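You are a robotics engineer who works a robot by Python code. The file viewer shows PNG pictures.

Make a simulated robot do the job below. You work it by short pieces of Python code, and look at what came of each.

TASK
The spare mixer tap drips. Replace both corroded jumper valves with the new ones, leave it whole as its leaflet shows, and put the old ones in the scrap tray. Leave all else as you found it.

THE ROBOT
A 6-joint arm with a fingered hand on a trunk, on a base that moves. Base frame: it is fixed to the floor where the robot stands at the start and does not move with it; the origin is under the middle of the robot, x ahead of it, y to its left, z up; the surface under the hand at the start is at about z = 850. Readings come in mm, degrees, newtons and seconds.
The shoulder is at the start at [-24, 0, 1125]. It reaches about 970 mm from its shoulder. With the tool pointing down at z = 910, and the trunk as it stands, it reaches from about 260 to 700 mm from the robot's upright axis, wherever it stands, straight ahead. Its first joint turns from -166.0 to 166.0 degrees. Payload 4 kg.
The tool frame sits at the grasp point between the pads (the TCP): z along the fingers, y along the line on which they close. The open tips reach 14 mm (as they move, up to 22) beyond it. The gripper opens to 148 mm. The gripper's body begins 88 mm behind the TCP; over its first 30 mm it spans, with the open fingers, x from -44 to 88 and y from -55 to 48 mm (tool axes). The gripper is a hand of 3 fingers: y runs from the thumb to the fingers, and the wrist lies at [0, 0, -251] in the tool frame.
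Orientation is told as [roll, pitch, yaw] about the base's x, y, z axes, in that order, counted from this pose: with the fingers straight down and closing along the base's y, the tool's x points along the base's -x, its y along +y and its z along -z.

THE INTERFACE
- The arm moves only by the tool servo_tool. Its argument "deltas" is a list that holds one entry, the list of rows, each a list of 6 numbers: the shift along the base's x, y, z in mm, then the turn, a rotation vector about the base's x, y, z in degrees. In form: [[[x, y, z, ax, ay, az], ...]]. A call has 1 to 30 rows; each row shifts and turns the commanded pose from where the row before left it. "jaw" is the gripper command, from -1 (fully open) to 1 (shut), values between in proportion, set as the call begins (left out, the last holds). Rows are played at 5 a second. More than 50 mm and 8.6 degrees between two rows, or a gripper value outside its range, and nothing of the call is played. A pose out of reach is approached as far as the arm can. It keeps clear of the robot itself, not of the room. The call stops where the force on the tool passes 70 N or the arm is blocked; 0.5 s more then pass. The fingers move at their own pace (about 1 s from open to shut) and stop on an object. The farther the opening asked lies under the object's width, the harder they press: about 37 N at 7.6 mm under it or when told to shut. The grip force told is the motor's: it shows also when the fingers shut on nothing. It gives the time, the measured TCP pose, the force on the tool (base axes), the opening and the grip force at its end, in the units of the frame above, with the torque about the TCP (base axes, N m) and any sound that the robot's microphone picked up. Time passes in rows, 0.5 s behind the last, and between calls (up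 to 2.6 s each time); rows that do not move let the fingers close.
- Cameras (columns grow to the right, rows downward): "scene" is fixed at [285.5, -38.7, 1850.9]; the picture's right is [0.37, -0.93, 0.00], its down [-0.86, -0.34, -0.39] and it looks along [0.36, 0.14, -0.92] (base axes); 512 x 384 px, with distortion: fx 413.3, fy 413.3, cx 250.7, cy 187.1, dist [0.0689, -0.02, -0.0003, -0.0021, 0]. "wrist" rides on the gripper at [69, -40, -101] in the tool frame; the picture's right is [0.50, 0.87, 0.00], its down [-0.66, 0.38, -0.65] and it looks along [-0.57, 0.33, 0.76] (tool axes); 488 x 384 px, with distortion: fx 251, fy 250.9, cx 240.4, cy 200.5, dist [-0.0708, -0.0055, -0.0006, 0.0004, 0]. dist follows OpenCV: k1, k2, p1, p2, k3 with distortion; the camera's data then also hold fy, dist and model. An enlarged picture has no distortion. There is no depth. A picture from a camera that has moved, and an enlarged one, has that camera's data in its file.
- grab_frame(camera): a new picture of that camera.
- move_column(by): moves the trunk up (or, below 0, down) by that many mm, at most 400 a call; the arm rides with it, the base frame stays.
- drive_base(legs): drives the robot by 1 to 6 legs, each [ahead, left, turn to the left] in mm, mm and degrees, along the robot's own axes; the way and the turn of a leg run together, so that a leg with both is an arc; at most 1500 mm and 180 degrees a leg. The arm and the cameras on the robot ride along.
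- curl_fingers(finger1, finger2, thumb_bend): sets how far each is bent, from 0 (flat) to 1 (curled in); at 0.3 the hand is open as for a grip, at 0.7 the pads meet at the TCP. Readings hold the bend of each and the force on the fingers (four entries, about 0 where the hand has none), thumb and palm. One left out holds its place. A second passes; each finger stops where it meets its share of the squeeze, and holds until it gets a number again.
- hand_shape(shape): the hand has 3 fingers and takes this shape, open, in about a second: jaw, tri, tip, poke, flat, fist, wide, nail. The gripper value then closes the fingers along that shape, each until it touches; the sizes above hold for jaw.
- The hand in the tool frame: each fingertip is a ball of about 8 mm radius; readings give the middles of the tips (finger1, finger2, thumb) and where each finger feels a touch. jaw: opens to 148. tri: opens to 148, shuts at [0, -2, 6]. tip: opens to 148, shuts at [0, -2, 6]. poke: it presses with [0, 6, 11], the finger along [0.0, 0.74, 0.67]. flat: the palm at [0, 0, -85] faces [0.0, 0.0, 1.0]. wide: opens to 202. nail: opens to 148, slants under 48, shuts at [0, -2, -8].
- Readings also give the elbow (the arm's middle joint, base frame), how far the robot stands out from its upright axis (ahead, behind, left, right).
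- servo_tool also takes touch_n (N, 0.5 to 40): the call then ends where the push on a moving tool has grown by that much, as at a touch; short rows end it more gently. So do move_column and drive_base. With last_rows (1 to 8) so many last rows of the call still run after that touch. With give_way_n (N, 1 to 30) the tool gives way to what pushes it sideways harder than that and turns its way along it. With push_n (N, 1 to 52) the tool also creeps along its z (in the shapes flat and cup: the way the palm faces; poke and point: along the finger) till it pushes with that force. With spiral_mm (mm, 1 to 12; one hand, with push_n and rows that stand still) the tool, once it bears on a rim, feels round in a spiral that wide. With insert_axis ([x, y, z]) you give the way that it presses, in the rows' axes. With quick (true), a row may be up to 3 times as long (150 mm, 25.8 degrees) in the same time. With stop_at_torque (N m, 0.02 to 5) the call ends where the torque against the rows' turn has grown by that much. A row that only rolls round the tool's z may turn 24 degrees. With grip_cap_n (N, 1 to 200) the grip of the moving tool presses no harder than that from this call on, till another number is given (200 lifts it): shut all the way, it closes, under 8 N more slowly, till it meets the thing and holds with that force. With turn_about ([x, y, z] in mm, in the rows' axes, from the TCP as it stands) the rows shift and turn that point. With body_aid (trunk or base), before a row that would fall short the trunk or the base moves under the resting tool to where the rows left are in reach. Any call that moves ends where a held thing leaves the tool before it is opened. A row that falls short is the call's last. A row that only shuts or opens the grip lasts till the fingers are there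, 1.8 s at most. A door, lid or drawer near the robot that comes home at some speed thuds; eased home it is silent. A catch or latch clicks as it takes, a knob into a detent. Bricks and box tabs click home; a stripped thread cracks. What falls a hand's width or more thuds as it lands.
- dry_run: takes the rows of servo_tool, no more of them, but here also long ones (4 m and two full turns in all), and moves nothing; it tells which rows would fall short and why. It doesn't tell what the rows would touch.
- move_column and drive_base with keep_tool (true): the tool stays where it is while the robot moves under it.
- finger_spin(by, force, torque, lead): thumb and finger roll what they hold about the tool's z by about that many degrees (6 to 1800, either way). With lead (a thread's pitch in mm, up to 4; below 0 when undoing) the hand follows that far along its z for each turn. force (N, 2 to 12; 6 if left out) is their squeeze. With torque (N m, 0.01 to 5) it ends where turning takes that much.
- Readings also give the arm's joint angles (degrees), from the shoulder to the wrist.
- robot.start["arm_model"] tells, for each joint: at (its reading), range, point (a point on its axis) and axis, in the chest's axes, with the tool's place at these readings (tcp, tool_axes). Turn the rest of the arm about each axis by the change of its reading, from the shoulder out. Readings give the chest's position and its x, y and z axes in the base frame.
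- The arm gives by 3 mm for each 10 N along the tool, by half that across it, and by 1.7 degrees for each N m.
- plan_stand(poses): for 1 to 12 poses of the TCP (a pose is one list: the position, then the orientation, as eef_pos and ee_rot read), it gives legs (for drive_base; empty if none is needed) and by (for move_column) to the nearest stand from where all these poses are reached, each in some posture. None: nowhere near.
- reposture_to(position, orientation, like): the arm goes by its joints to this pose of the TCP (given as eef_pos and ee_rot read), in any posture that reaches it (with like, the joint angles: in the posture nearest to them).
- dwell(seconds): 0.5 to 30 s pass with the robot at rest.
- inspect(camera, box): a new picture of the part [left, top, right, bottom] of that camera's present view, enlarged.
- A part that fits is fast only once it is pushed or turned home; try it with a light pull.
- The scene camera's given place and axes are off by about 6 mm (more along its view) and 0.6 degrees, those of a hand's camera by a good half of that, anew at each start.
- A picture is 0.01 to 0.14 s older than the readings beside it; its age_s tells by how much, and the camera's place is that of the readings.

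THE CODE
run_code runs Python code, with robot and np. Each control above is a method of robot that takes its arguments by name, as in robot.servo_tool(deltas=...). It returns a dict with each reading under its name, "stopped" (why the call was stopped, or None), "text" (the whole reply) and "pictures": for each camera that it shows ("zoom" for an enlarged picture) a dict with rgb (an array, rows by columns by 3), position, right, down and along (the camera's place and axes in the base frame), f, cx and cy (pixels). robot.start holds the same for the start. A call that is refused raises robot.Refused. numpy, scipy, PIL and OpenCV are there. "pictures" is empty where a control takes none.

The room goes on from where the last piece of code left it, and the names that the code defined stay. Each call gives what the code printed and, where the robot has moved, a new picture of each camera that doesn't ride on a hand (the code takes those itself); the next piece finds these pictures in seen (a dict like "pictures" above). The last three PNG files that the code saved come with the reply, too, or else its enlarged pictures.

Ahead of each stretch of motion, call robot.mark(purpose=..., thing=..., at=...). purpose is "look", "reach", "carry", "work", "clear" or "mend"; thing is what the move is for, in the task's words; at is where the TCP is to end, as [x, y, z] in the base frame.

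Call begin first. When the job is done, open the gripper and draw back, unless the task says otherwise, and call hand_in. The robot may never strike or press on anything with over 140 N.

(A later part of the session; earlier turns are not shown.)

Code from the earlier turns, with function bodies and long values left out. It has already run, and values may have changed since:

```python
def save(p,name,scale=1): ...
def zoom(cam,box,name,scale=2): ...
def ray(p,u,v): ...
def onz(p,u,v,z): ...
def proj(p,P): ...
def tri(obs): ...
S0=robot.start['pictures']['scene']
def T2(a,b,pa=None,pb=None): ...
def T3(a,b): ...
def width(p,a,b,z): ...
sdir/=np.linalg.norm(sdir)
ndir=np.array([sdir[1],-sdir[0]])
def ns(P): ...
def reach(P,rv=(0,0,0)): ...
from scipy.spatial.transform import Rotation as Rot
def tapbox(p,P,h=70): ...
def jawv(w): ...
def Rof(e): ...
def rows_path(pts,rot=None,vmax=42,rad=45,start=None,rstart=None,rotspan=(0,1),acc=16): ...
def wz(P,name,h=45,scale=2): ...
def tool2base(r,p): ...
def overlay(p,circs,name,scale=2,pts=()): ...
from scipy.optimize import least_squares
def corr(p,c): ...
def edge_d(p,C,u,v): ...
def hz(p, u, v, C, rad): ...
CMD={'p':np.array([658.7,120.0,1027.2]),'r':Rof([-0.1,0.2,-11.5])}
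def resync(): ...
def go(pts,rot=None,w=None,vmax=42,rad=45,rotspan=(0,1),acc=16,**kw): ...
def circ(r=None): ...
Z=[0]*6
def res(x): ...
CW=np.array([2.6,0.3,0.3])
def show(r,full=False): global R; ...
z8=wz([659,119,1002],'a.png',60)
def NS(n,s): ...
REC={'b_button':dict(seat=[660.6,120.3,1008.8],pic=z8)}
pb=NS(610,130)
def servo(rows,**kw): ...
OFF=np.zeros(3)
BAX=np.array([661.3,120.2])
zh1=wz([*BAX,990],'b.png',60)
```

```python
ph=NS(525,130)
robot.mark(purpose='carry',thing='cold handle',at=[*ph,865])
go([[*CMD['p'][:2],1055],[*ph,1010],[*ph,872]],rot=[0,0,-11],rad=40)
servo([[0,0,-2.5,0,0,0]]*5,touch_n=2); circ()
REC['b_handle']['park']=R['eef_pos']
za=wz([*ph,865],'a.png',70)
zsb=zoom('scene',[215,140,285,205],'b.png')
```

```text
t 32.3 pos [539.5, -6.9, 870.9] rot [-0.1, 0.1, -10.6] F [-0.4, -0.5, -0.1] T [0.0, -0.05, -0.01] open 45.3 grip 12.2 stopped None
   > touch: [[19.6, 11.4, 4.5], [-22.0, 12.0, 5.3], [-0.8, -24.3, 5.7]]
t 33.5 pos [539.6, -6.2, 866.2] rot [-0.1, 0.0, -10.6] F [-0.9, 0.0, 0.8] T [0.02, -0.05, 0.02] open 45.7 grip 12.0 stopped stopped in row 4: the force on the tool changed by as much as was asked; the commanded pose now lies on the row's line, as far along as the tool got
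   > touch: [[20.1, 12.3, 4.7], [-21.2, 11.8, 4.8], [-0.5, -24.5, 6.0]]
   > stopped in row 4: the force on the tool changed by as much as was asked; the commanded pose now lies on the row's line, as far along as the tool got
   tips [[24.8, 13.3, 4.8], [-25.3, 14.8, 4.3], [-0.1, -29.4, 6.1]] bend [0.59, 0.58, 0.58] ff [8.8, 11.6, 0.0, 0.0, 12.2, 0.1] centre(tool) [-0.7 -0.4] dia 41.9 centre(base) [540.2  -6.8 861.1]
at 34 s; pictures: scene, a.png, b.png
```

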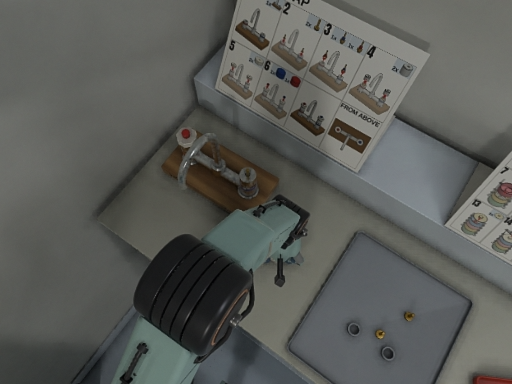

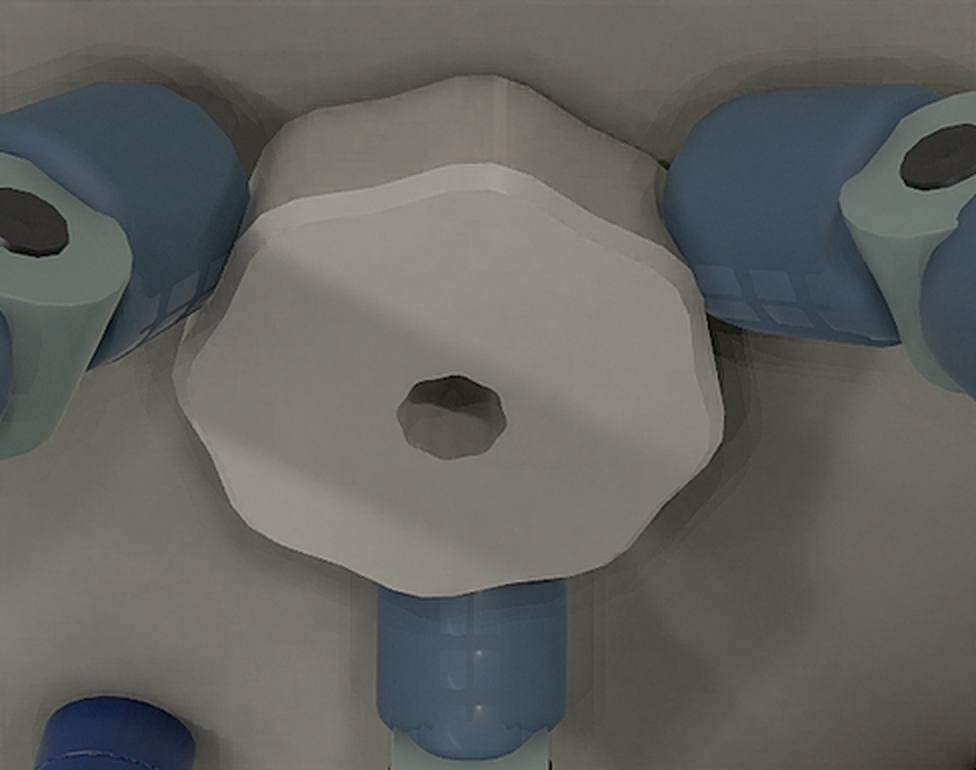

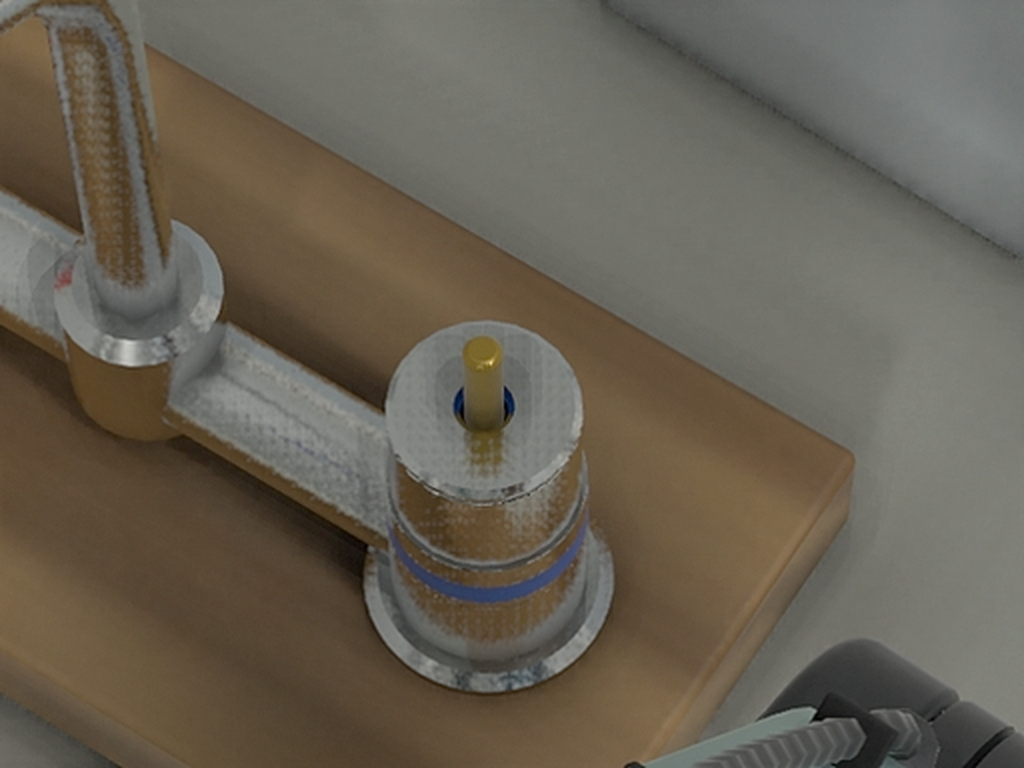

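```python
def release(w,dz=0.5):
    servo([[0,0,dz,0,0,0]],jaw=jawv(w))
robot.mark(purpose='clear',thing='cold handle',at=[*ph,890])
release(60)
REC['b_handle']['parkpic']=wz([*ph,865],'a.png',70)
BAX=np.array([662.0,120.6])
robot.mark(purpose='reach',thing='cold shroud',at=[*BAX,971])
go([[*ph,960],[635,85,1040],[*BAX,1040],[*BAX,971]],rot=[0,0,-11],rad=50)
servo([Z,Z,Z],jaw=1,grip_cap_n=12); circ()
REC['b_shroud']=dict(seat=R['eef_pos'],rot=R['ee_rot'],pic=wz([*BAX,972],'b.png',70),r=R)
robot.mark(purpose='work',thing='cold shroud: draw it off',at=[*BAX,981])
servo([[0,0,2,0,0,0]]*5,touch_n=10); circ()
zs2=wz([*BAX,975],'c.png',70)
```

```text
t 34.5 pos [539.9, -7.1, 865.1] rot [-0.1, 0.0, -10.6] F [0.8, -0.5, 0.0] T [0.01, 0.03, 0.02] open 60.7 grip 0.1 stopped None
t 37.2 pos [660.3, 120.0, 971.7] rot [-0.1, 0.1, -10.6] F [-0.2, 0.1, -0.1] T [-0.02, 0.0, 0.01] open 60.9 grip 0.0 stopped None
t 38.9 pos [660.3, 120.2, 971.8] rot [-0.1, 0.0, -10.6] F [0.8, 0.3, 1.0] T [0.02, 0.05, -0.01] open 34.8 grip 8.0 stopped None
   > mean force: [0.06, -0.35, 0.07]
   > touch: [[17.3, 10.4, 5.4], [-17.1, 10.2, 5.9], [0.1, -18.9, 5.8]]
   tips [[23.0, 12.4, 6.5], [-23.3, 13.2, 5.6], [-0.8, -24.0, 6.0]] bend [0.6, 0.61, 0.61] ff [6.5, 6.6, 0.1, 0.0, 7.3, 0.0] centre(tool) [-0.3  1.7] dia 35.4 centre(base) [660.9 121.8 965.8]
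t 40.4 pos [661.6, 120.2, 981.8] rot [-0.1, 0.0, -10.6] F [-2.9, -1.4, -1.6] T [0.0, 0.03, 0.0] open 34.1 grip 11.6 stopped None
   > touch: [[18.3, 11.1, 5.8], [-16.9, 10.6, 6.2], [0.2, -18.4, 6.7]]
   tips [[23.0, 12.4, 6.5], [-23.3, 13.2, 5.6], [-0.8, -24.0, 6.0]] bend [0.6, 0.61, 0.61] ff [8.1, 7.3, 0.0, 0.0, 9.5, 0.0] centre(tool) [-0.3  1.7] dia 35.4 centre(base) [662.2 121.8 975.8]
at 40 s; pictures: scene, a.png, b.png, c.png
```

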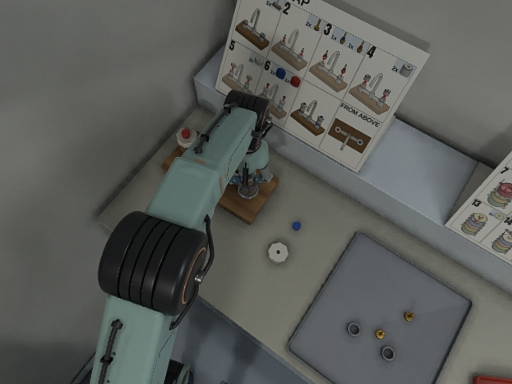

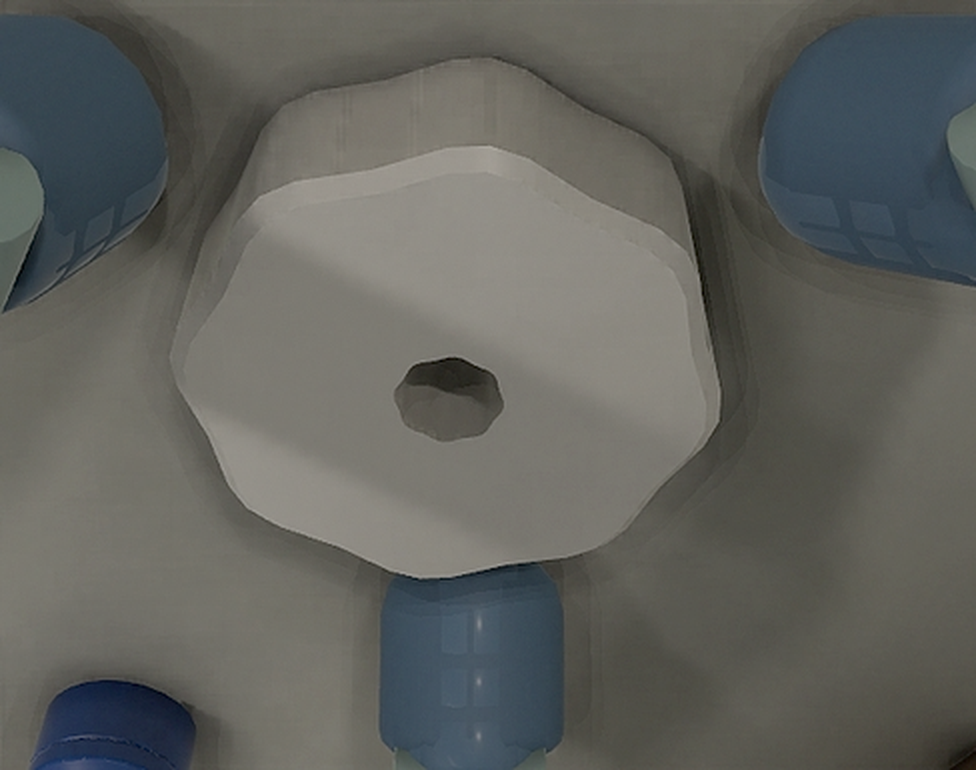

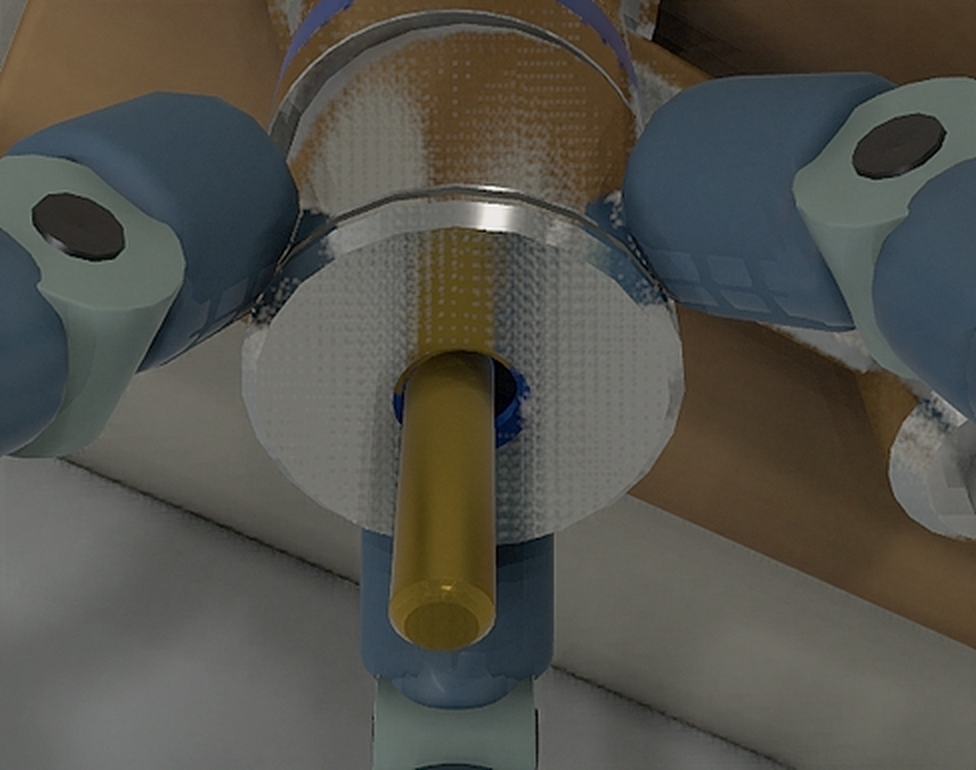

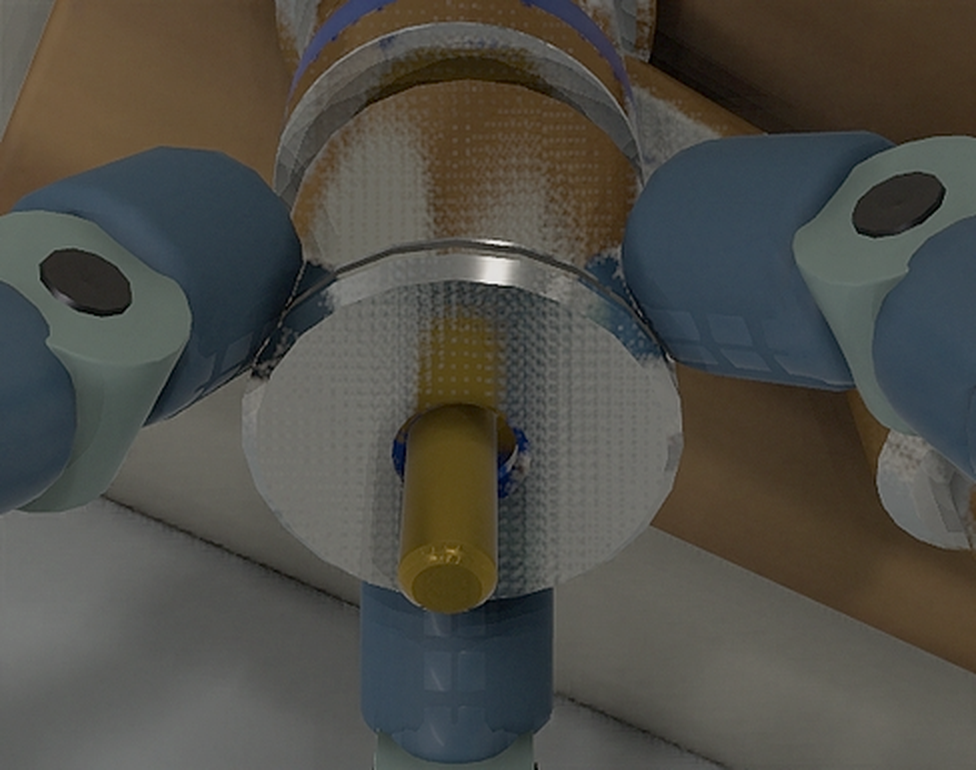

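```python
ps=NS(440,130)
robot.mark(purpose='carry',thing='cold shroud',at=[*ps,880])
c=CMD['p'][:2]+[-1.3,-0.7]
go([[*c,992],[*c,1080],[*ps,1000],[*ps,886]],rot=[0,0,-11],rad=40,acc=10)
servo([[0,0,-2.5,0,0,0]]*5,touch_n=2); circ()
REC['b_shroud']['park']=R['eef_pos']
za=wz([*ps,880],'a.png',70)
zsb=zoom('scene',[215,140,285,205],'b.png')
```

```text
t 43.9 pos [456.7, 15.6, 886.1] rot [-0.1, 0.1, -10.6] F [0.2, 0.0, -0.1] T [0.03, -0.02, -0.01] open 34.9 grip 8.6 stopped None
   > touch: [[17.3, 11.7, 6.2], [-15.8, 13.6, 6.2], [0.1, -16.4, 5.1]]
t 45.2 pos [457.3, 15.3, 881.7] rot [-0.1, 0.0, -10.6] F [-0.3, 0.3, 0.4] T [0.02, -0.01, -0.02] open 34.9 grip 10.1 stopped stopped in row 4: the force on the tool changed by as much as was asked; the commanded pose now lies on the row's line, as far along as the tool got
   > touch: [[18.2, 11.9, 6.2], [-17.1, 12.4, 6.8], [-0.8, -17.1, 4.6]]
   > stopped in row 4: the force on the tool changed by as much as was asked; the commanded pose now lies on the row's line, as far along as the tool got
   tips [[22.8, 13.9, 5.8], [-22.2, 14.9, 5.6], [-0.1, -23.4, 5.3]] bend [0.6, 0.61, 0.61] ff [9.1, 9.2, 0.0, 0.0, 7.8, 0.1] centre(tool) [0.  2.2] dia 35.2 centre(base) [457.7  17.5 876.1]
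at 45 s; pictures: scene, a.png, b.png
```

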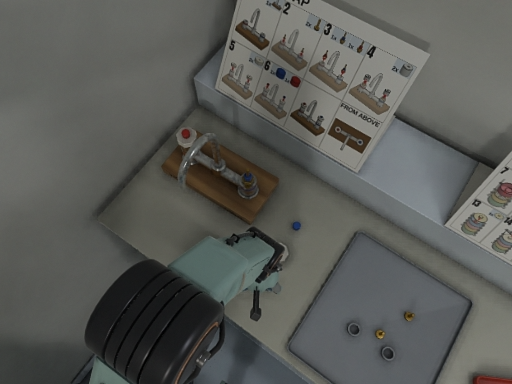

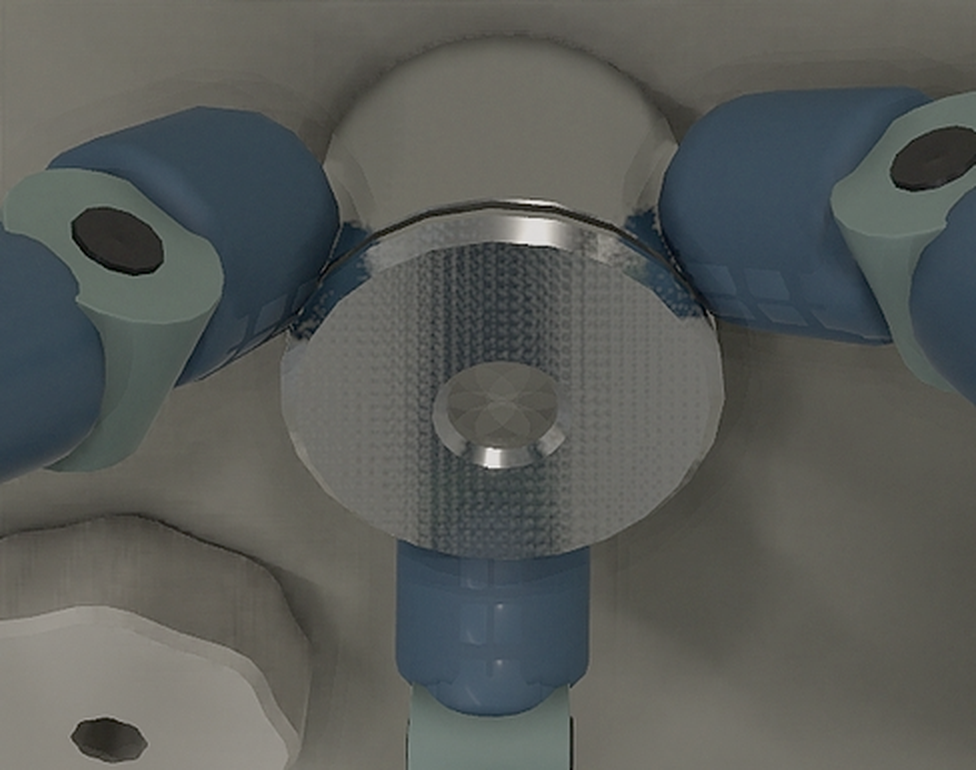

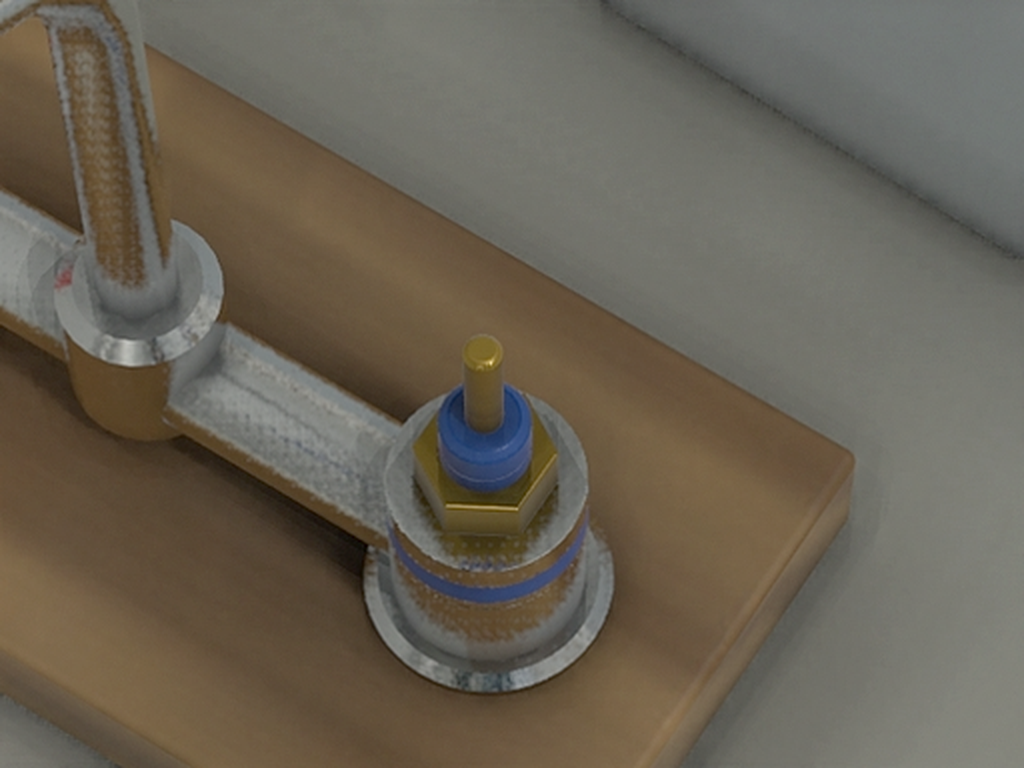

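```python
robot.mark(purpose='clear',thing='cold shroud',at=[*ps,910])
release(50)
REC['b_shroud']['parkpic']=wz([*ps,880],'a.png',70)
BAX=np.array([661.3,120.6])
robot.mark(purpose='reach',thing='cold headwork',at=[*BAX,956])
go([[*ps,970],[630,95,1040],[*(BAX+[1,0]),1040],[*(BAX+[1,0]),990]],rot=[0,0,-8.5],rad=50); circ()
zk1=wz([*BAX,965],'b.png',70)
q=corr(zk1,CW)
overlay(q,[(*BAX,941,20.5),(*BAX,957,15),(*BAX,973,9.5),(*BAX,1002,3)],'c.png')
```

```text
t 46.2 pos [457.3, 15.3, 881.9] rot [-0.1, 0.0, -10.6] F [0.5, 0.6, 0.6] T [-0.01, 0.0, 0.0] open 50.7 grip 0.0 stopped None
t 48.8 pos [661.4, 120.4, 990.0] rot [-0.1, -0.1, -8.4] F [-0.2, -0.6, -1.0] T [-0.03, -0.01, 0.03] open 50.7 grip 0.1 stopped None
   tips [[28.3, 16.9, 6.5], [-29.5, 17.1, 5.4], [-0.2, -32.6, 5.8]] bend [0.56, 0.56, 0.56] ff [0.1, 0.0, 0.0, 0.1, 0.0, 0.0] centre(tool) [-0.7  0.6] dia 50.4 centre(base) [662.1 120.9 984.1]
at 49 s; pictures: scene, a.png, b.png, c.png
```

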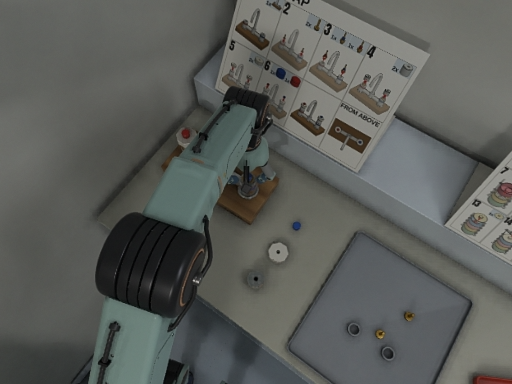

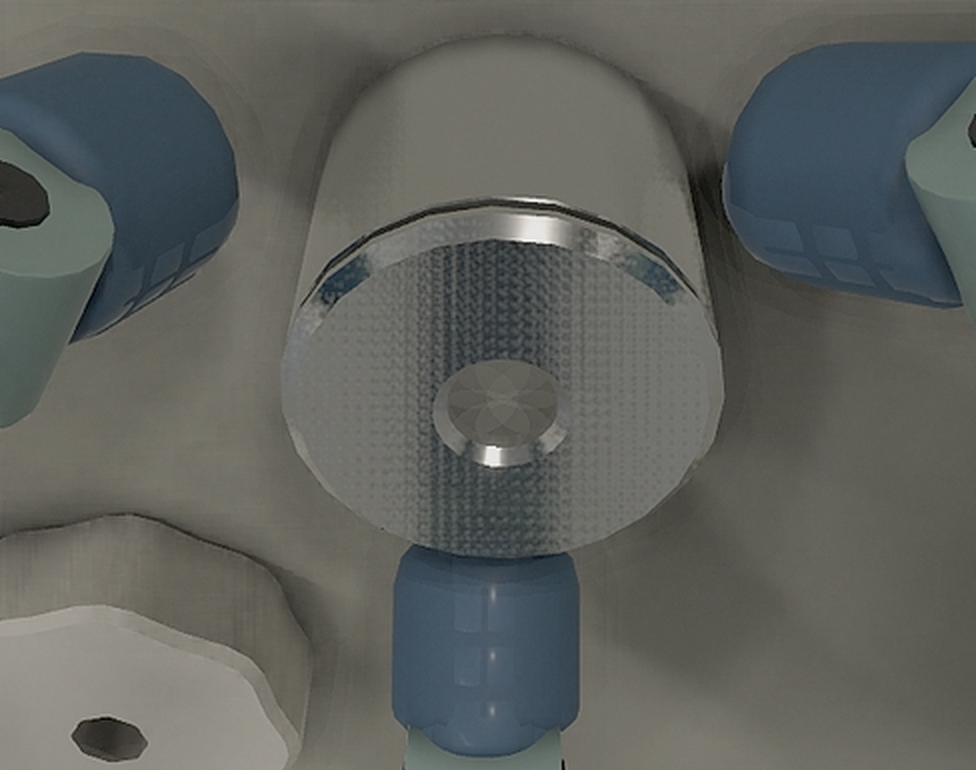

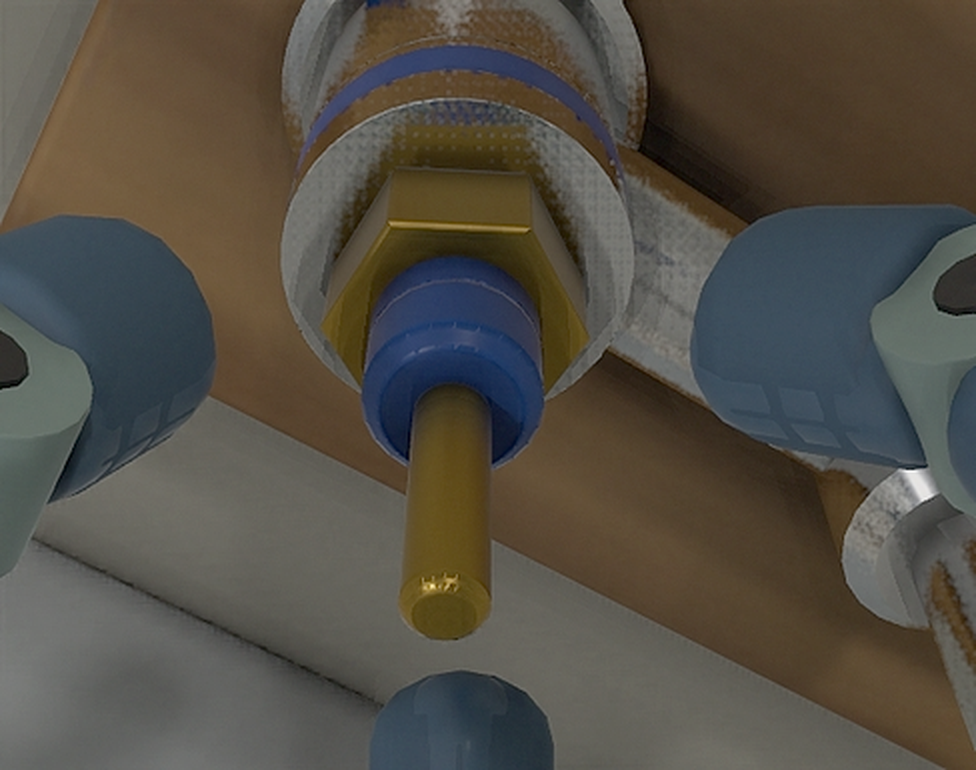

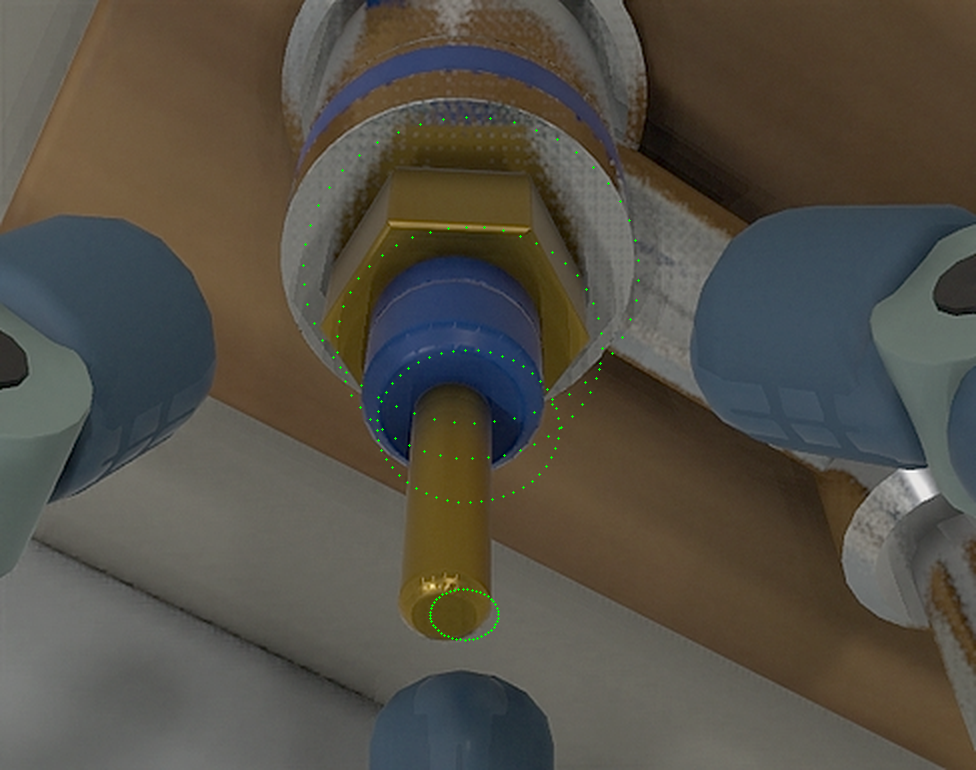

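```python
def rel(d,n=1,**kw): return servo([[*(np.array(d,float)/n),0,0,0]]*n,**kw)
go([[CMD['p'][0]+0.4,CMD['p'][1]-1.0,955.8]],vmax=16)
zk2=wz([*BAX,960],'a.png',70)
servo([Z,Z,Z],jaw=1,grip_cap_n=20); circ()
REC['b_head']=dict(seat=R['eef_pos'],rot=R['ee_rot'],pic=wz([*BAX,960],'b.png',70),r=R)
```

```text
t 49.8 pos [662.0, 120.9, 955.8] rot [-0.1, -0.1, -8.4] F [0.1, -0.1, 0.2] T [0.02, 0.03, 0.0] open 50.7 grip 0.0 stopped None
t 51.6 pos [661.8, 120.9, 955.4] rot [-0.1, -0.1, -8.4] F [-0.2, -0.3, 0.3] T [0.0, 0.0, -0.05] open 22.7 grip 14.1 stopped None
   > mean force: [-0.21, 0.0, 0.36]
   > touch: [[11.7, 7.0, 4.9], [-9.8, 6.2, 6.6], [0.4, -12.8, 4.4]]
   tips [[16.6, 11.0, 5.1], [-13.9, 7.9, 5.6], [-0.4, -18.1, 4.9]] bend [0.64, 0.65, 0.64] ff [12.7, 12.0, 0.0, 0.1, 11.8, 0.1] centre(tool) [ 2.3 -0.2] dia 20.3 centre(base) [659.5 121.1 950.2]
at 52 s; pictures: scene, a.png, b.png
```

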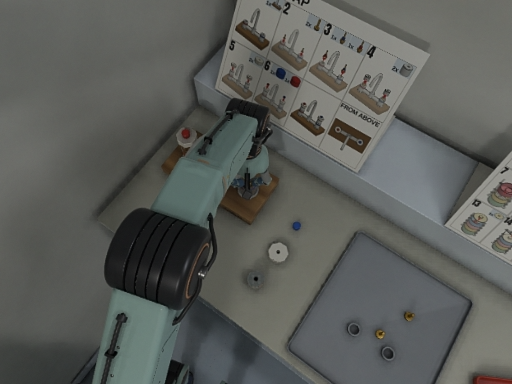

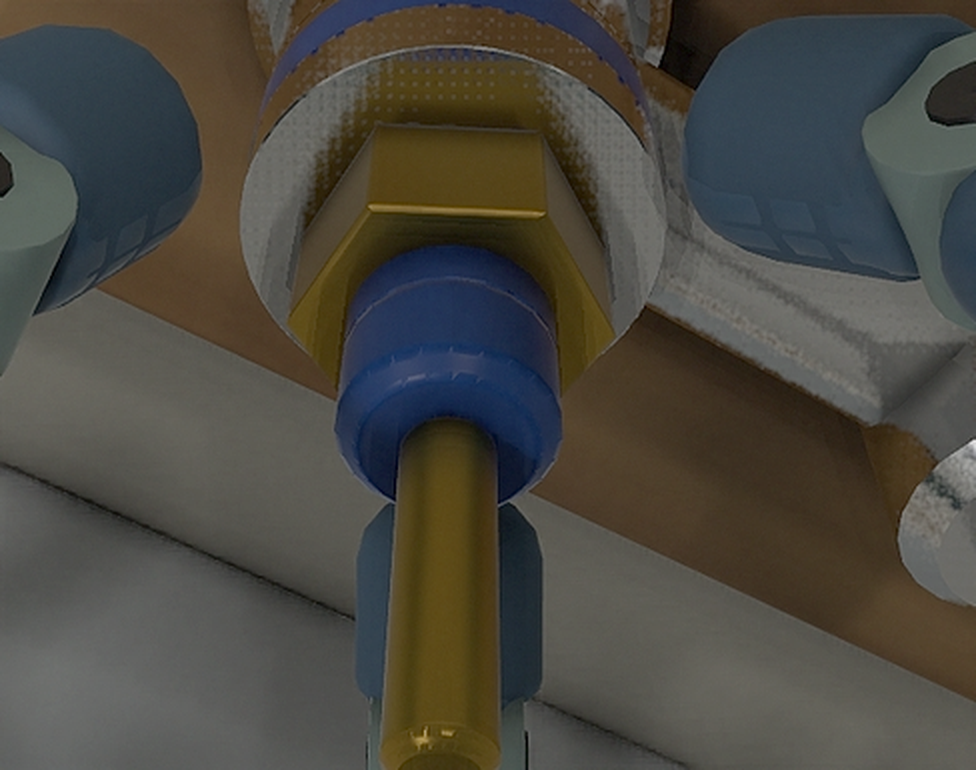

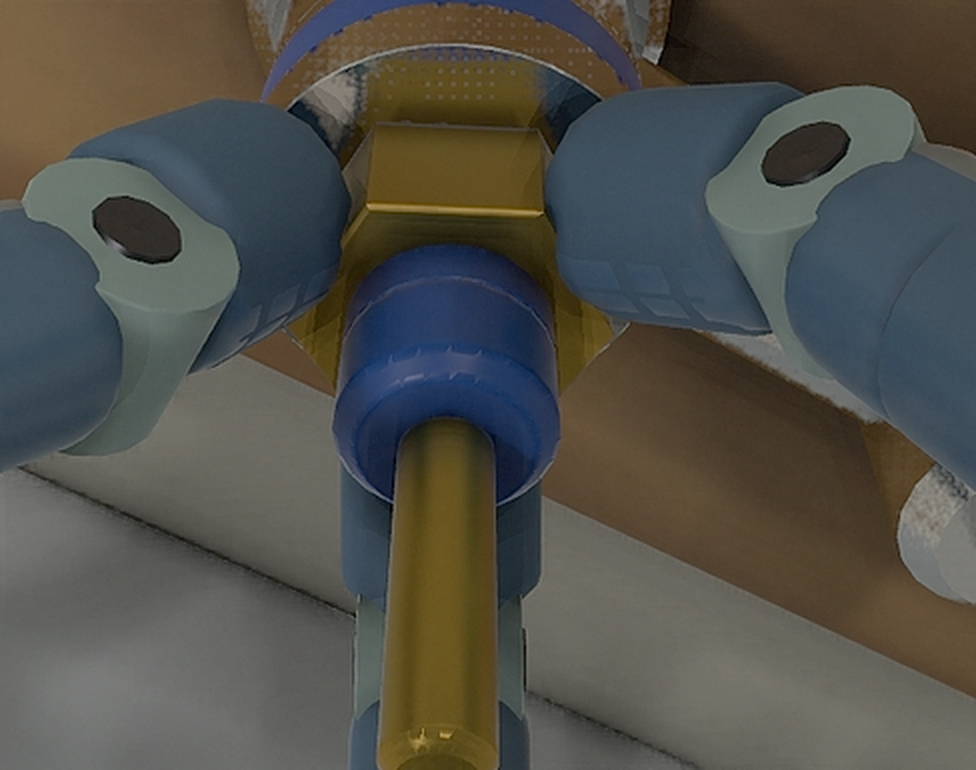

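```python
robot.mark(purpose='work',thing='cold headwork: unscrew',at=[660.5,121,956])
servo([[-0.6,0,0,0,0,3],[-0.6,0,0,0,0,5],[0,0,0,0,0,7]],stop_at_torque=0.7); circ()
za=wz([*BAX,960],'a.png',70)
```

```text
t 52.7 pos [660.6, 118.6, 954.1] rot [0.0, 0.0, 6.7] F [-2.8, -2.3, -0.8] T [-0.02, -0.07, -0.25] open 22.2 grip 19.9 stopped None
   > touch: [[9.9, 9.7, 4.2], [-13.0, 3.9, 6.4], [-0.6, -13.5, 5.0]]
   tips [[13.3, 12.0, 5.5], [-17.7, 5.0, 6.6], [-0.4, -18.1, 4.9]] bend [0.65, 0.65, 0.64] ff [16.8, 21.5, 0.1, 0.0, 21.4, 0.1] centre(tool) [-0.3  0. ] dia 20.2 centre(base) [660.9 118.6 948.4]
at 53 s; pictures: scene, a.png
```

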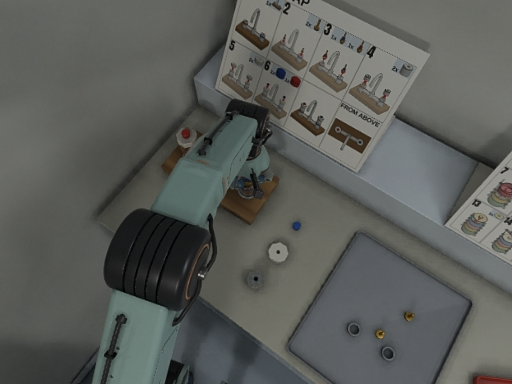

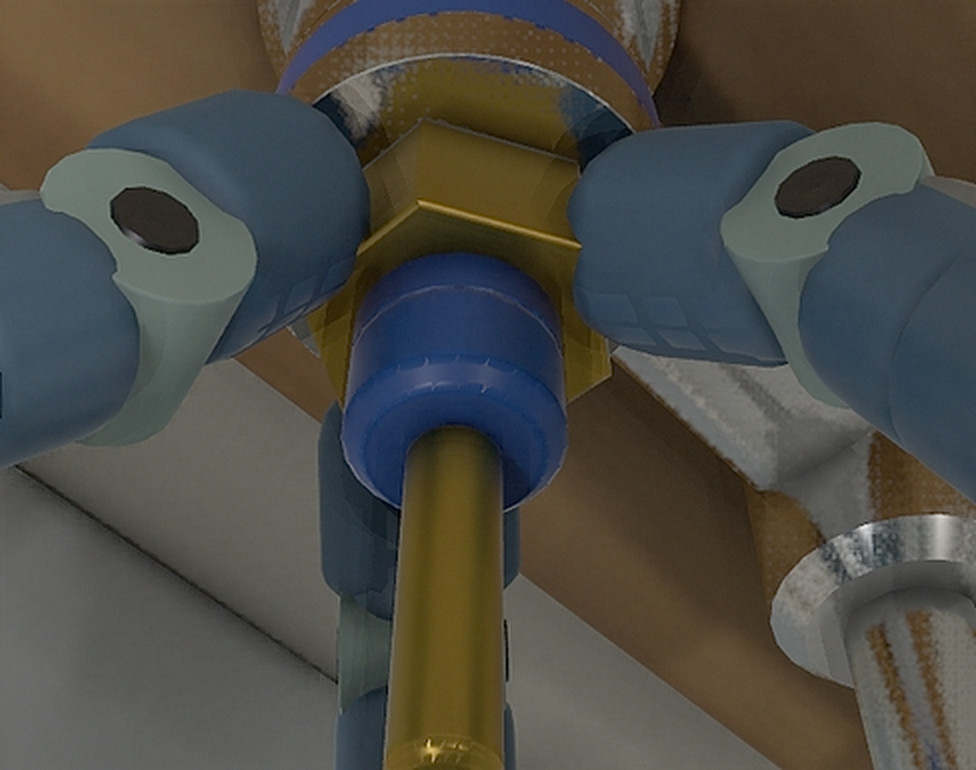

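```python
servo([Z,Z,[0,0,0,0,0,4],[0,0,0,0,0,4],[0,0,0,0,0,4]],jaw=1,grip_cap_n=36,stop_at_torque=0.7); circ()
za=wz([*BAX,960],'a.png',70)
```

```text
t 54.2 pos [663.6, 120.7, 956.0] rot [0.1, 0.2, 18.8] F [8.5, 3.0, 0.2] T [0.01, 0.08, -0.02] open 23.1 grip 35.9 stopped None
   > touch: [[16.1, 3.3, 5.0], [-6.0, 8.3, 4.0], [1.0, -12.9, 4.0]]
   tips [[20.0, 4.9, 4.4], [-9.8, 11.1, 4.5], [0.0, -17.1, 4.3]] bend [0.64, 0.68, 0.64] ff [38.0, 25.7, 0.1, 0.0, 36.2, 0.1] centre(tool) [ 3.4 -0.1] dia 18.7 centre(base) [660.4 119.5 951.6]
at 54 s; pictures: scene, a.png
```

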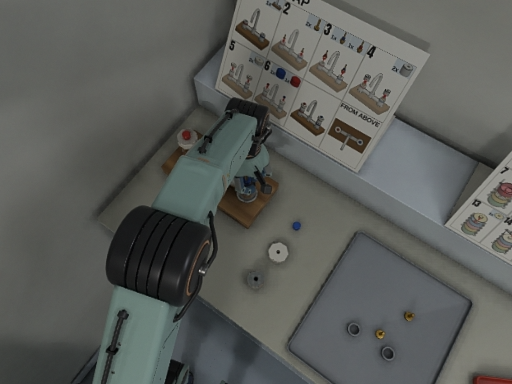

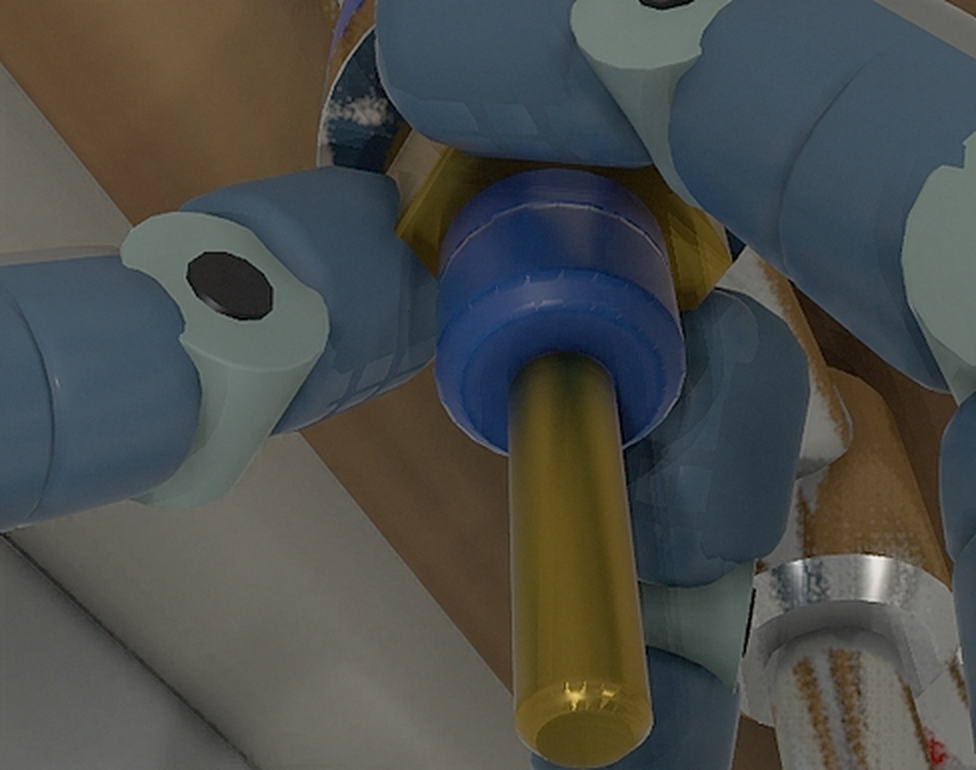

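```python
g=robot.grab_frame(camera='wrist'); q=dict(g['pictures']['wrist']); q['rgb']=np.clip((q['rgb']/255.)**0.7*280,0,255); save(q,'a.png',2)
zsb2=zoom('scene',[155,115,290,235],'b.png')
S1=robot.grab_frame(camera='scene')['pictures']['scene']
a=np.concatenate([S0['rgb'][110:240,150:300],S1['rgb'][110:240,150:300]],1); save({'rgb':np.clip(a*1.5,0,255)},'c.png',4)
```

```text
at 54 s; pictures: a.png, b.png, c.png
```

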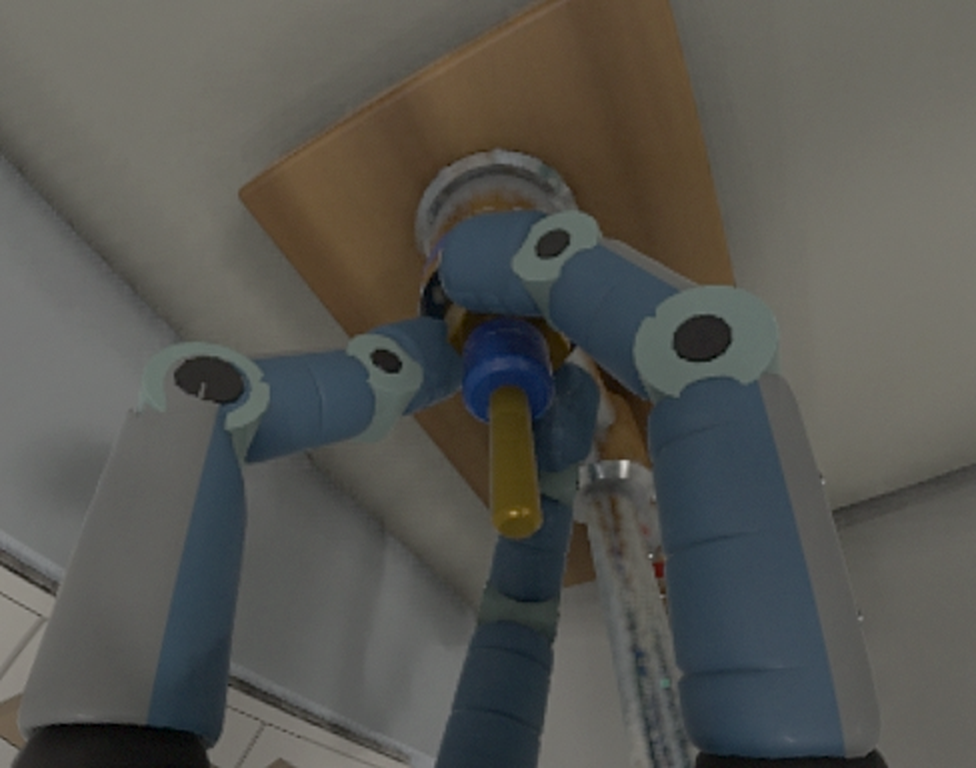

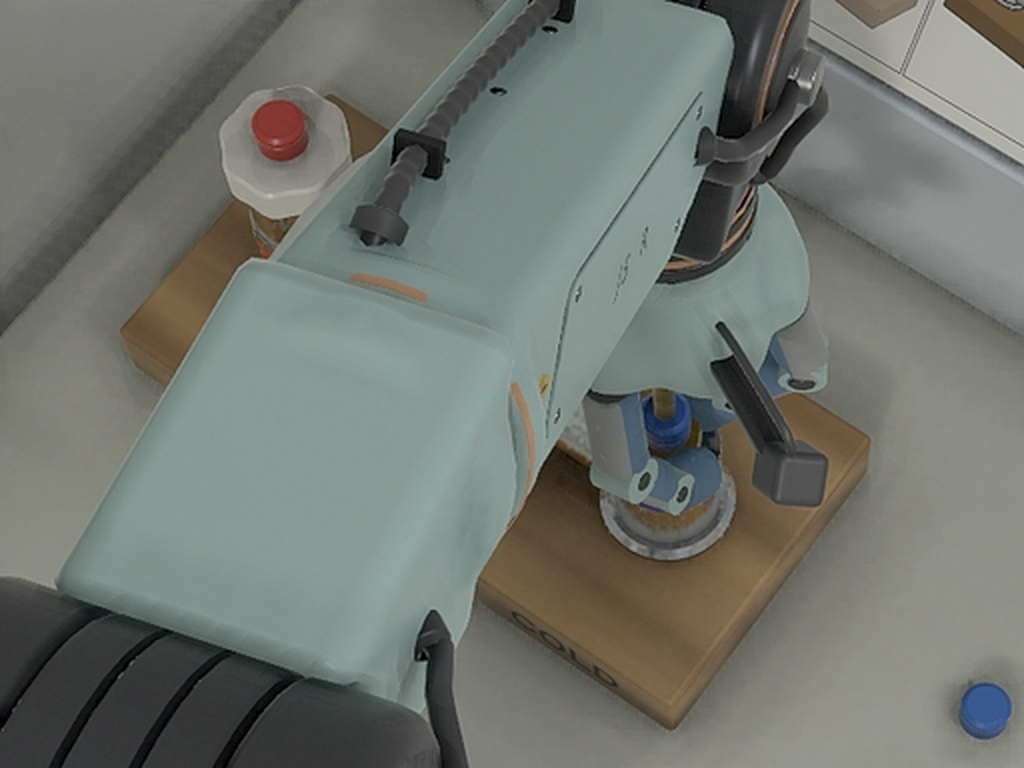

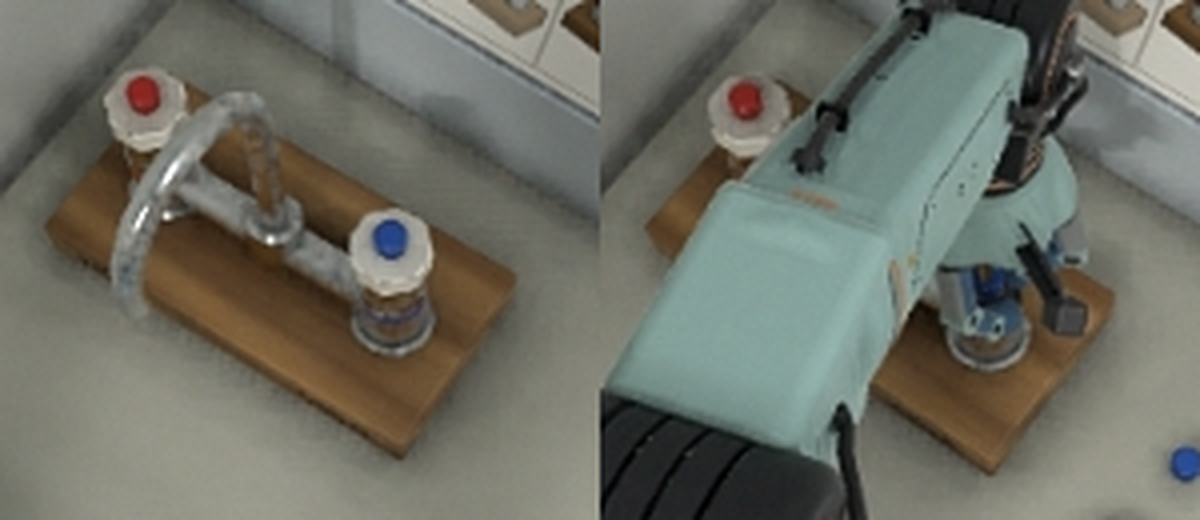

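```python
robot.mark(purpose='mend',thing='cold headwork: loosen the twisted grip',at=list(R['eef_pos']))
servo([Z,Z,Z],jaw=jawv(56),grip_cap_n=12); circ()
zk3=wz([653,119,965],'a.png',75)
```

```text
t 56.8 pos [661.7, 121.8, 951.4] rot [-0.7, 0.5, 19.0] F [-0.6, -0.1, 1.3] T [0.02, -0.04, 0.01] open 56.8 grip 0.2 stopped None
   > mean force: [-1.06, -0.67, 1.76]
   > touch: [[28.1, 14.3, 11.0], -, -]
   tips [[32.3, 19.2, 6.7], [-32.8, 17.5, 5.9], [-0.3, -36.2, 5.6]] bend [0.54, 0.55, 0.55] ff [0.4, 0.0, 0.0, 0.1, 0.0, 0.0] centre(tool) [0.2 0.8] dia 58.0 centre(base) [661.2 122.4 945.3]
at 57 s; pictures: scene, a.png
```

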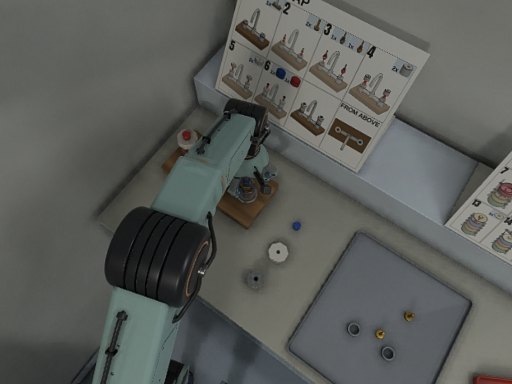

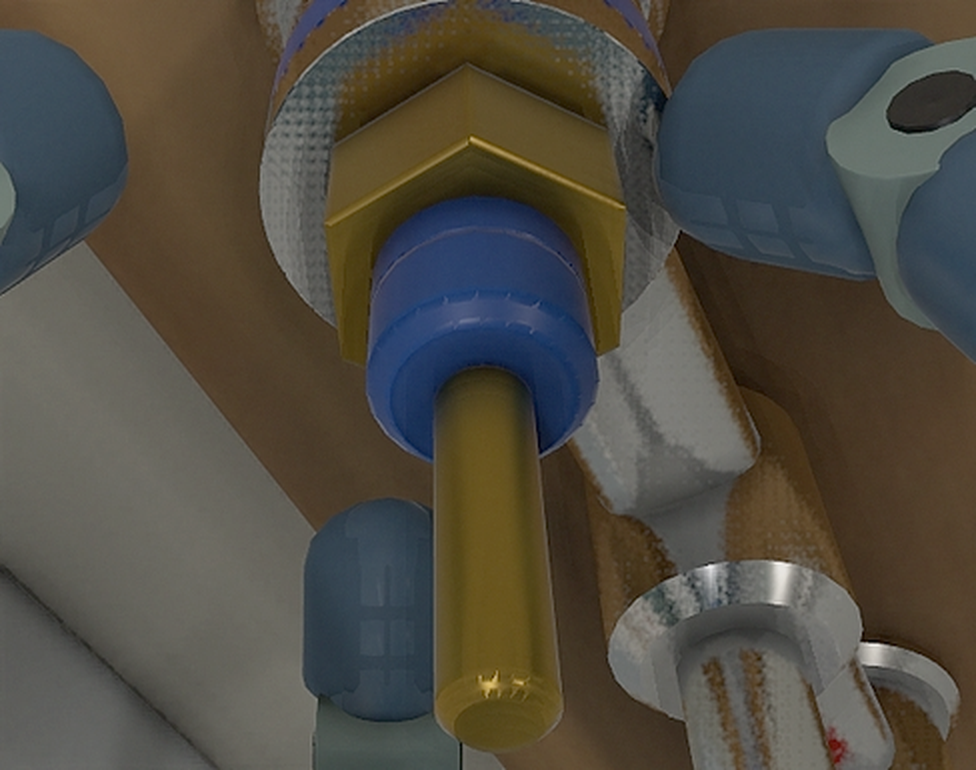

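```python
def fitcirc(p,pts,z,rad=None):
    q=corr(p,CW); P=np.array([onz(q,u/2,v/2,z)[:2] for u,v in pts])
    if rad is None:
        s=least_squares(lambda x:np.linalg.norm(P-x[:2],axis=1)-x[2],[*P.mean(0),15]); return s.x,np.abs(s.fun).max()
    away=np.array(p['along'][:2]); away=away/np.linalg.norm(away)
    s=least_squares(lambda x:np.linalg.norm(P-x,axis=1)-rad,P.mean(0)+away*rad*.3); return s.x,np.abs(s.fun).max()
def pt(p,u,v,z): return onz(corr(p,CW),u/2,v/2,z)
for z in (938,940,942):
    print(z,fitcirc(zk1,[(281,258),(462,99),(635,265),(330,150),(590,152),(320,360),(600,358)],z),
      fitcirc(zk2,[(240,215),(455,46),(666,228),(300,105),(610,108),(290,335),(620,340)],z),
      fitcirc(zk3,[(260,175),(465,0),(320,58),(620,60),(305,300),(660,275)],z))
print('spindle top',pt(zk1,444,616,1002),pt(zk3,497,725,1002),pt(zh1,464,456,1002),pt(REC['b_handle']['pic'],450,469,1002),pt(REC['b_shroud']['pic'],441,625,1002))
print('collar',fitcirc(zk1,[(361,398),(544,400),(453,325),(400,458),(505,460)],969),fitcirc(zk2,[(336,422),(563,425),(449,348),(390,498),(505,500)],969),fitcirc(zk3,[(367,375),(598,372),(480,295),(430,460),(542,455)],969))
print(CMD['p'],CMD['r'].as_euler('xyz',degrees=True))
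```

```text
938 (array([662.3, 119.3,  21.9]), np.float64(0.18490736988897893)) (array([661.2, 119.4,  21.8]), np.float64(0.2313191115760631)) (array([650.5, 118.8,  22. ]), np.float64(0.6086166892022149))
940 (array([661.3, 118.9,  21.6]), np.float64(0.18247859692534263)) (array([659.9, 118.9,  21.4]), np.float64(0.2273500569191249)) (array([649.8, 117.8,  21.6]), np.float64(0.5979619417529669))
942 (array([660.3, 118.6,  21.3]), np.float64(0.1800498238773507)) (array([658.6, 118.4,  21. ]), np.float64(0.223381002261263)) (array([649.1, 116.9,  21.2]), np.float64(0.5873071944995267))
spindle top [ 662.  119. 1002.] [ 651.   119.5 1002. ] [ 661.   120.3 1002. ] [ 661.4  119.3 1002. ] [ 662.2  119.3 1002. ]
collar (array([661.1, 118.7,   9.5]), np.float64(0.24855636768645972)) (array([659.6, 118.7,   9.5]), np.float64(0.212312874723116)) (array([649.7, 118.1,   9.7]), np.float64(0.1783343634631791))
[661.5 119.6 955.8] [ 0.   0.  18.5]
at 57 s; pictures: none, as the robot has not moved
```

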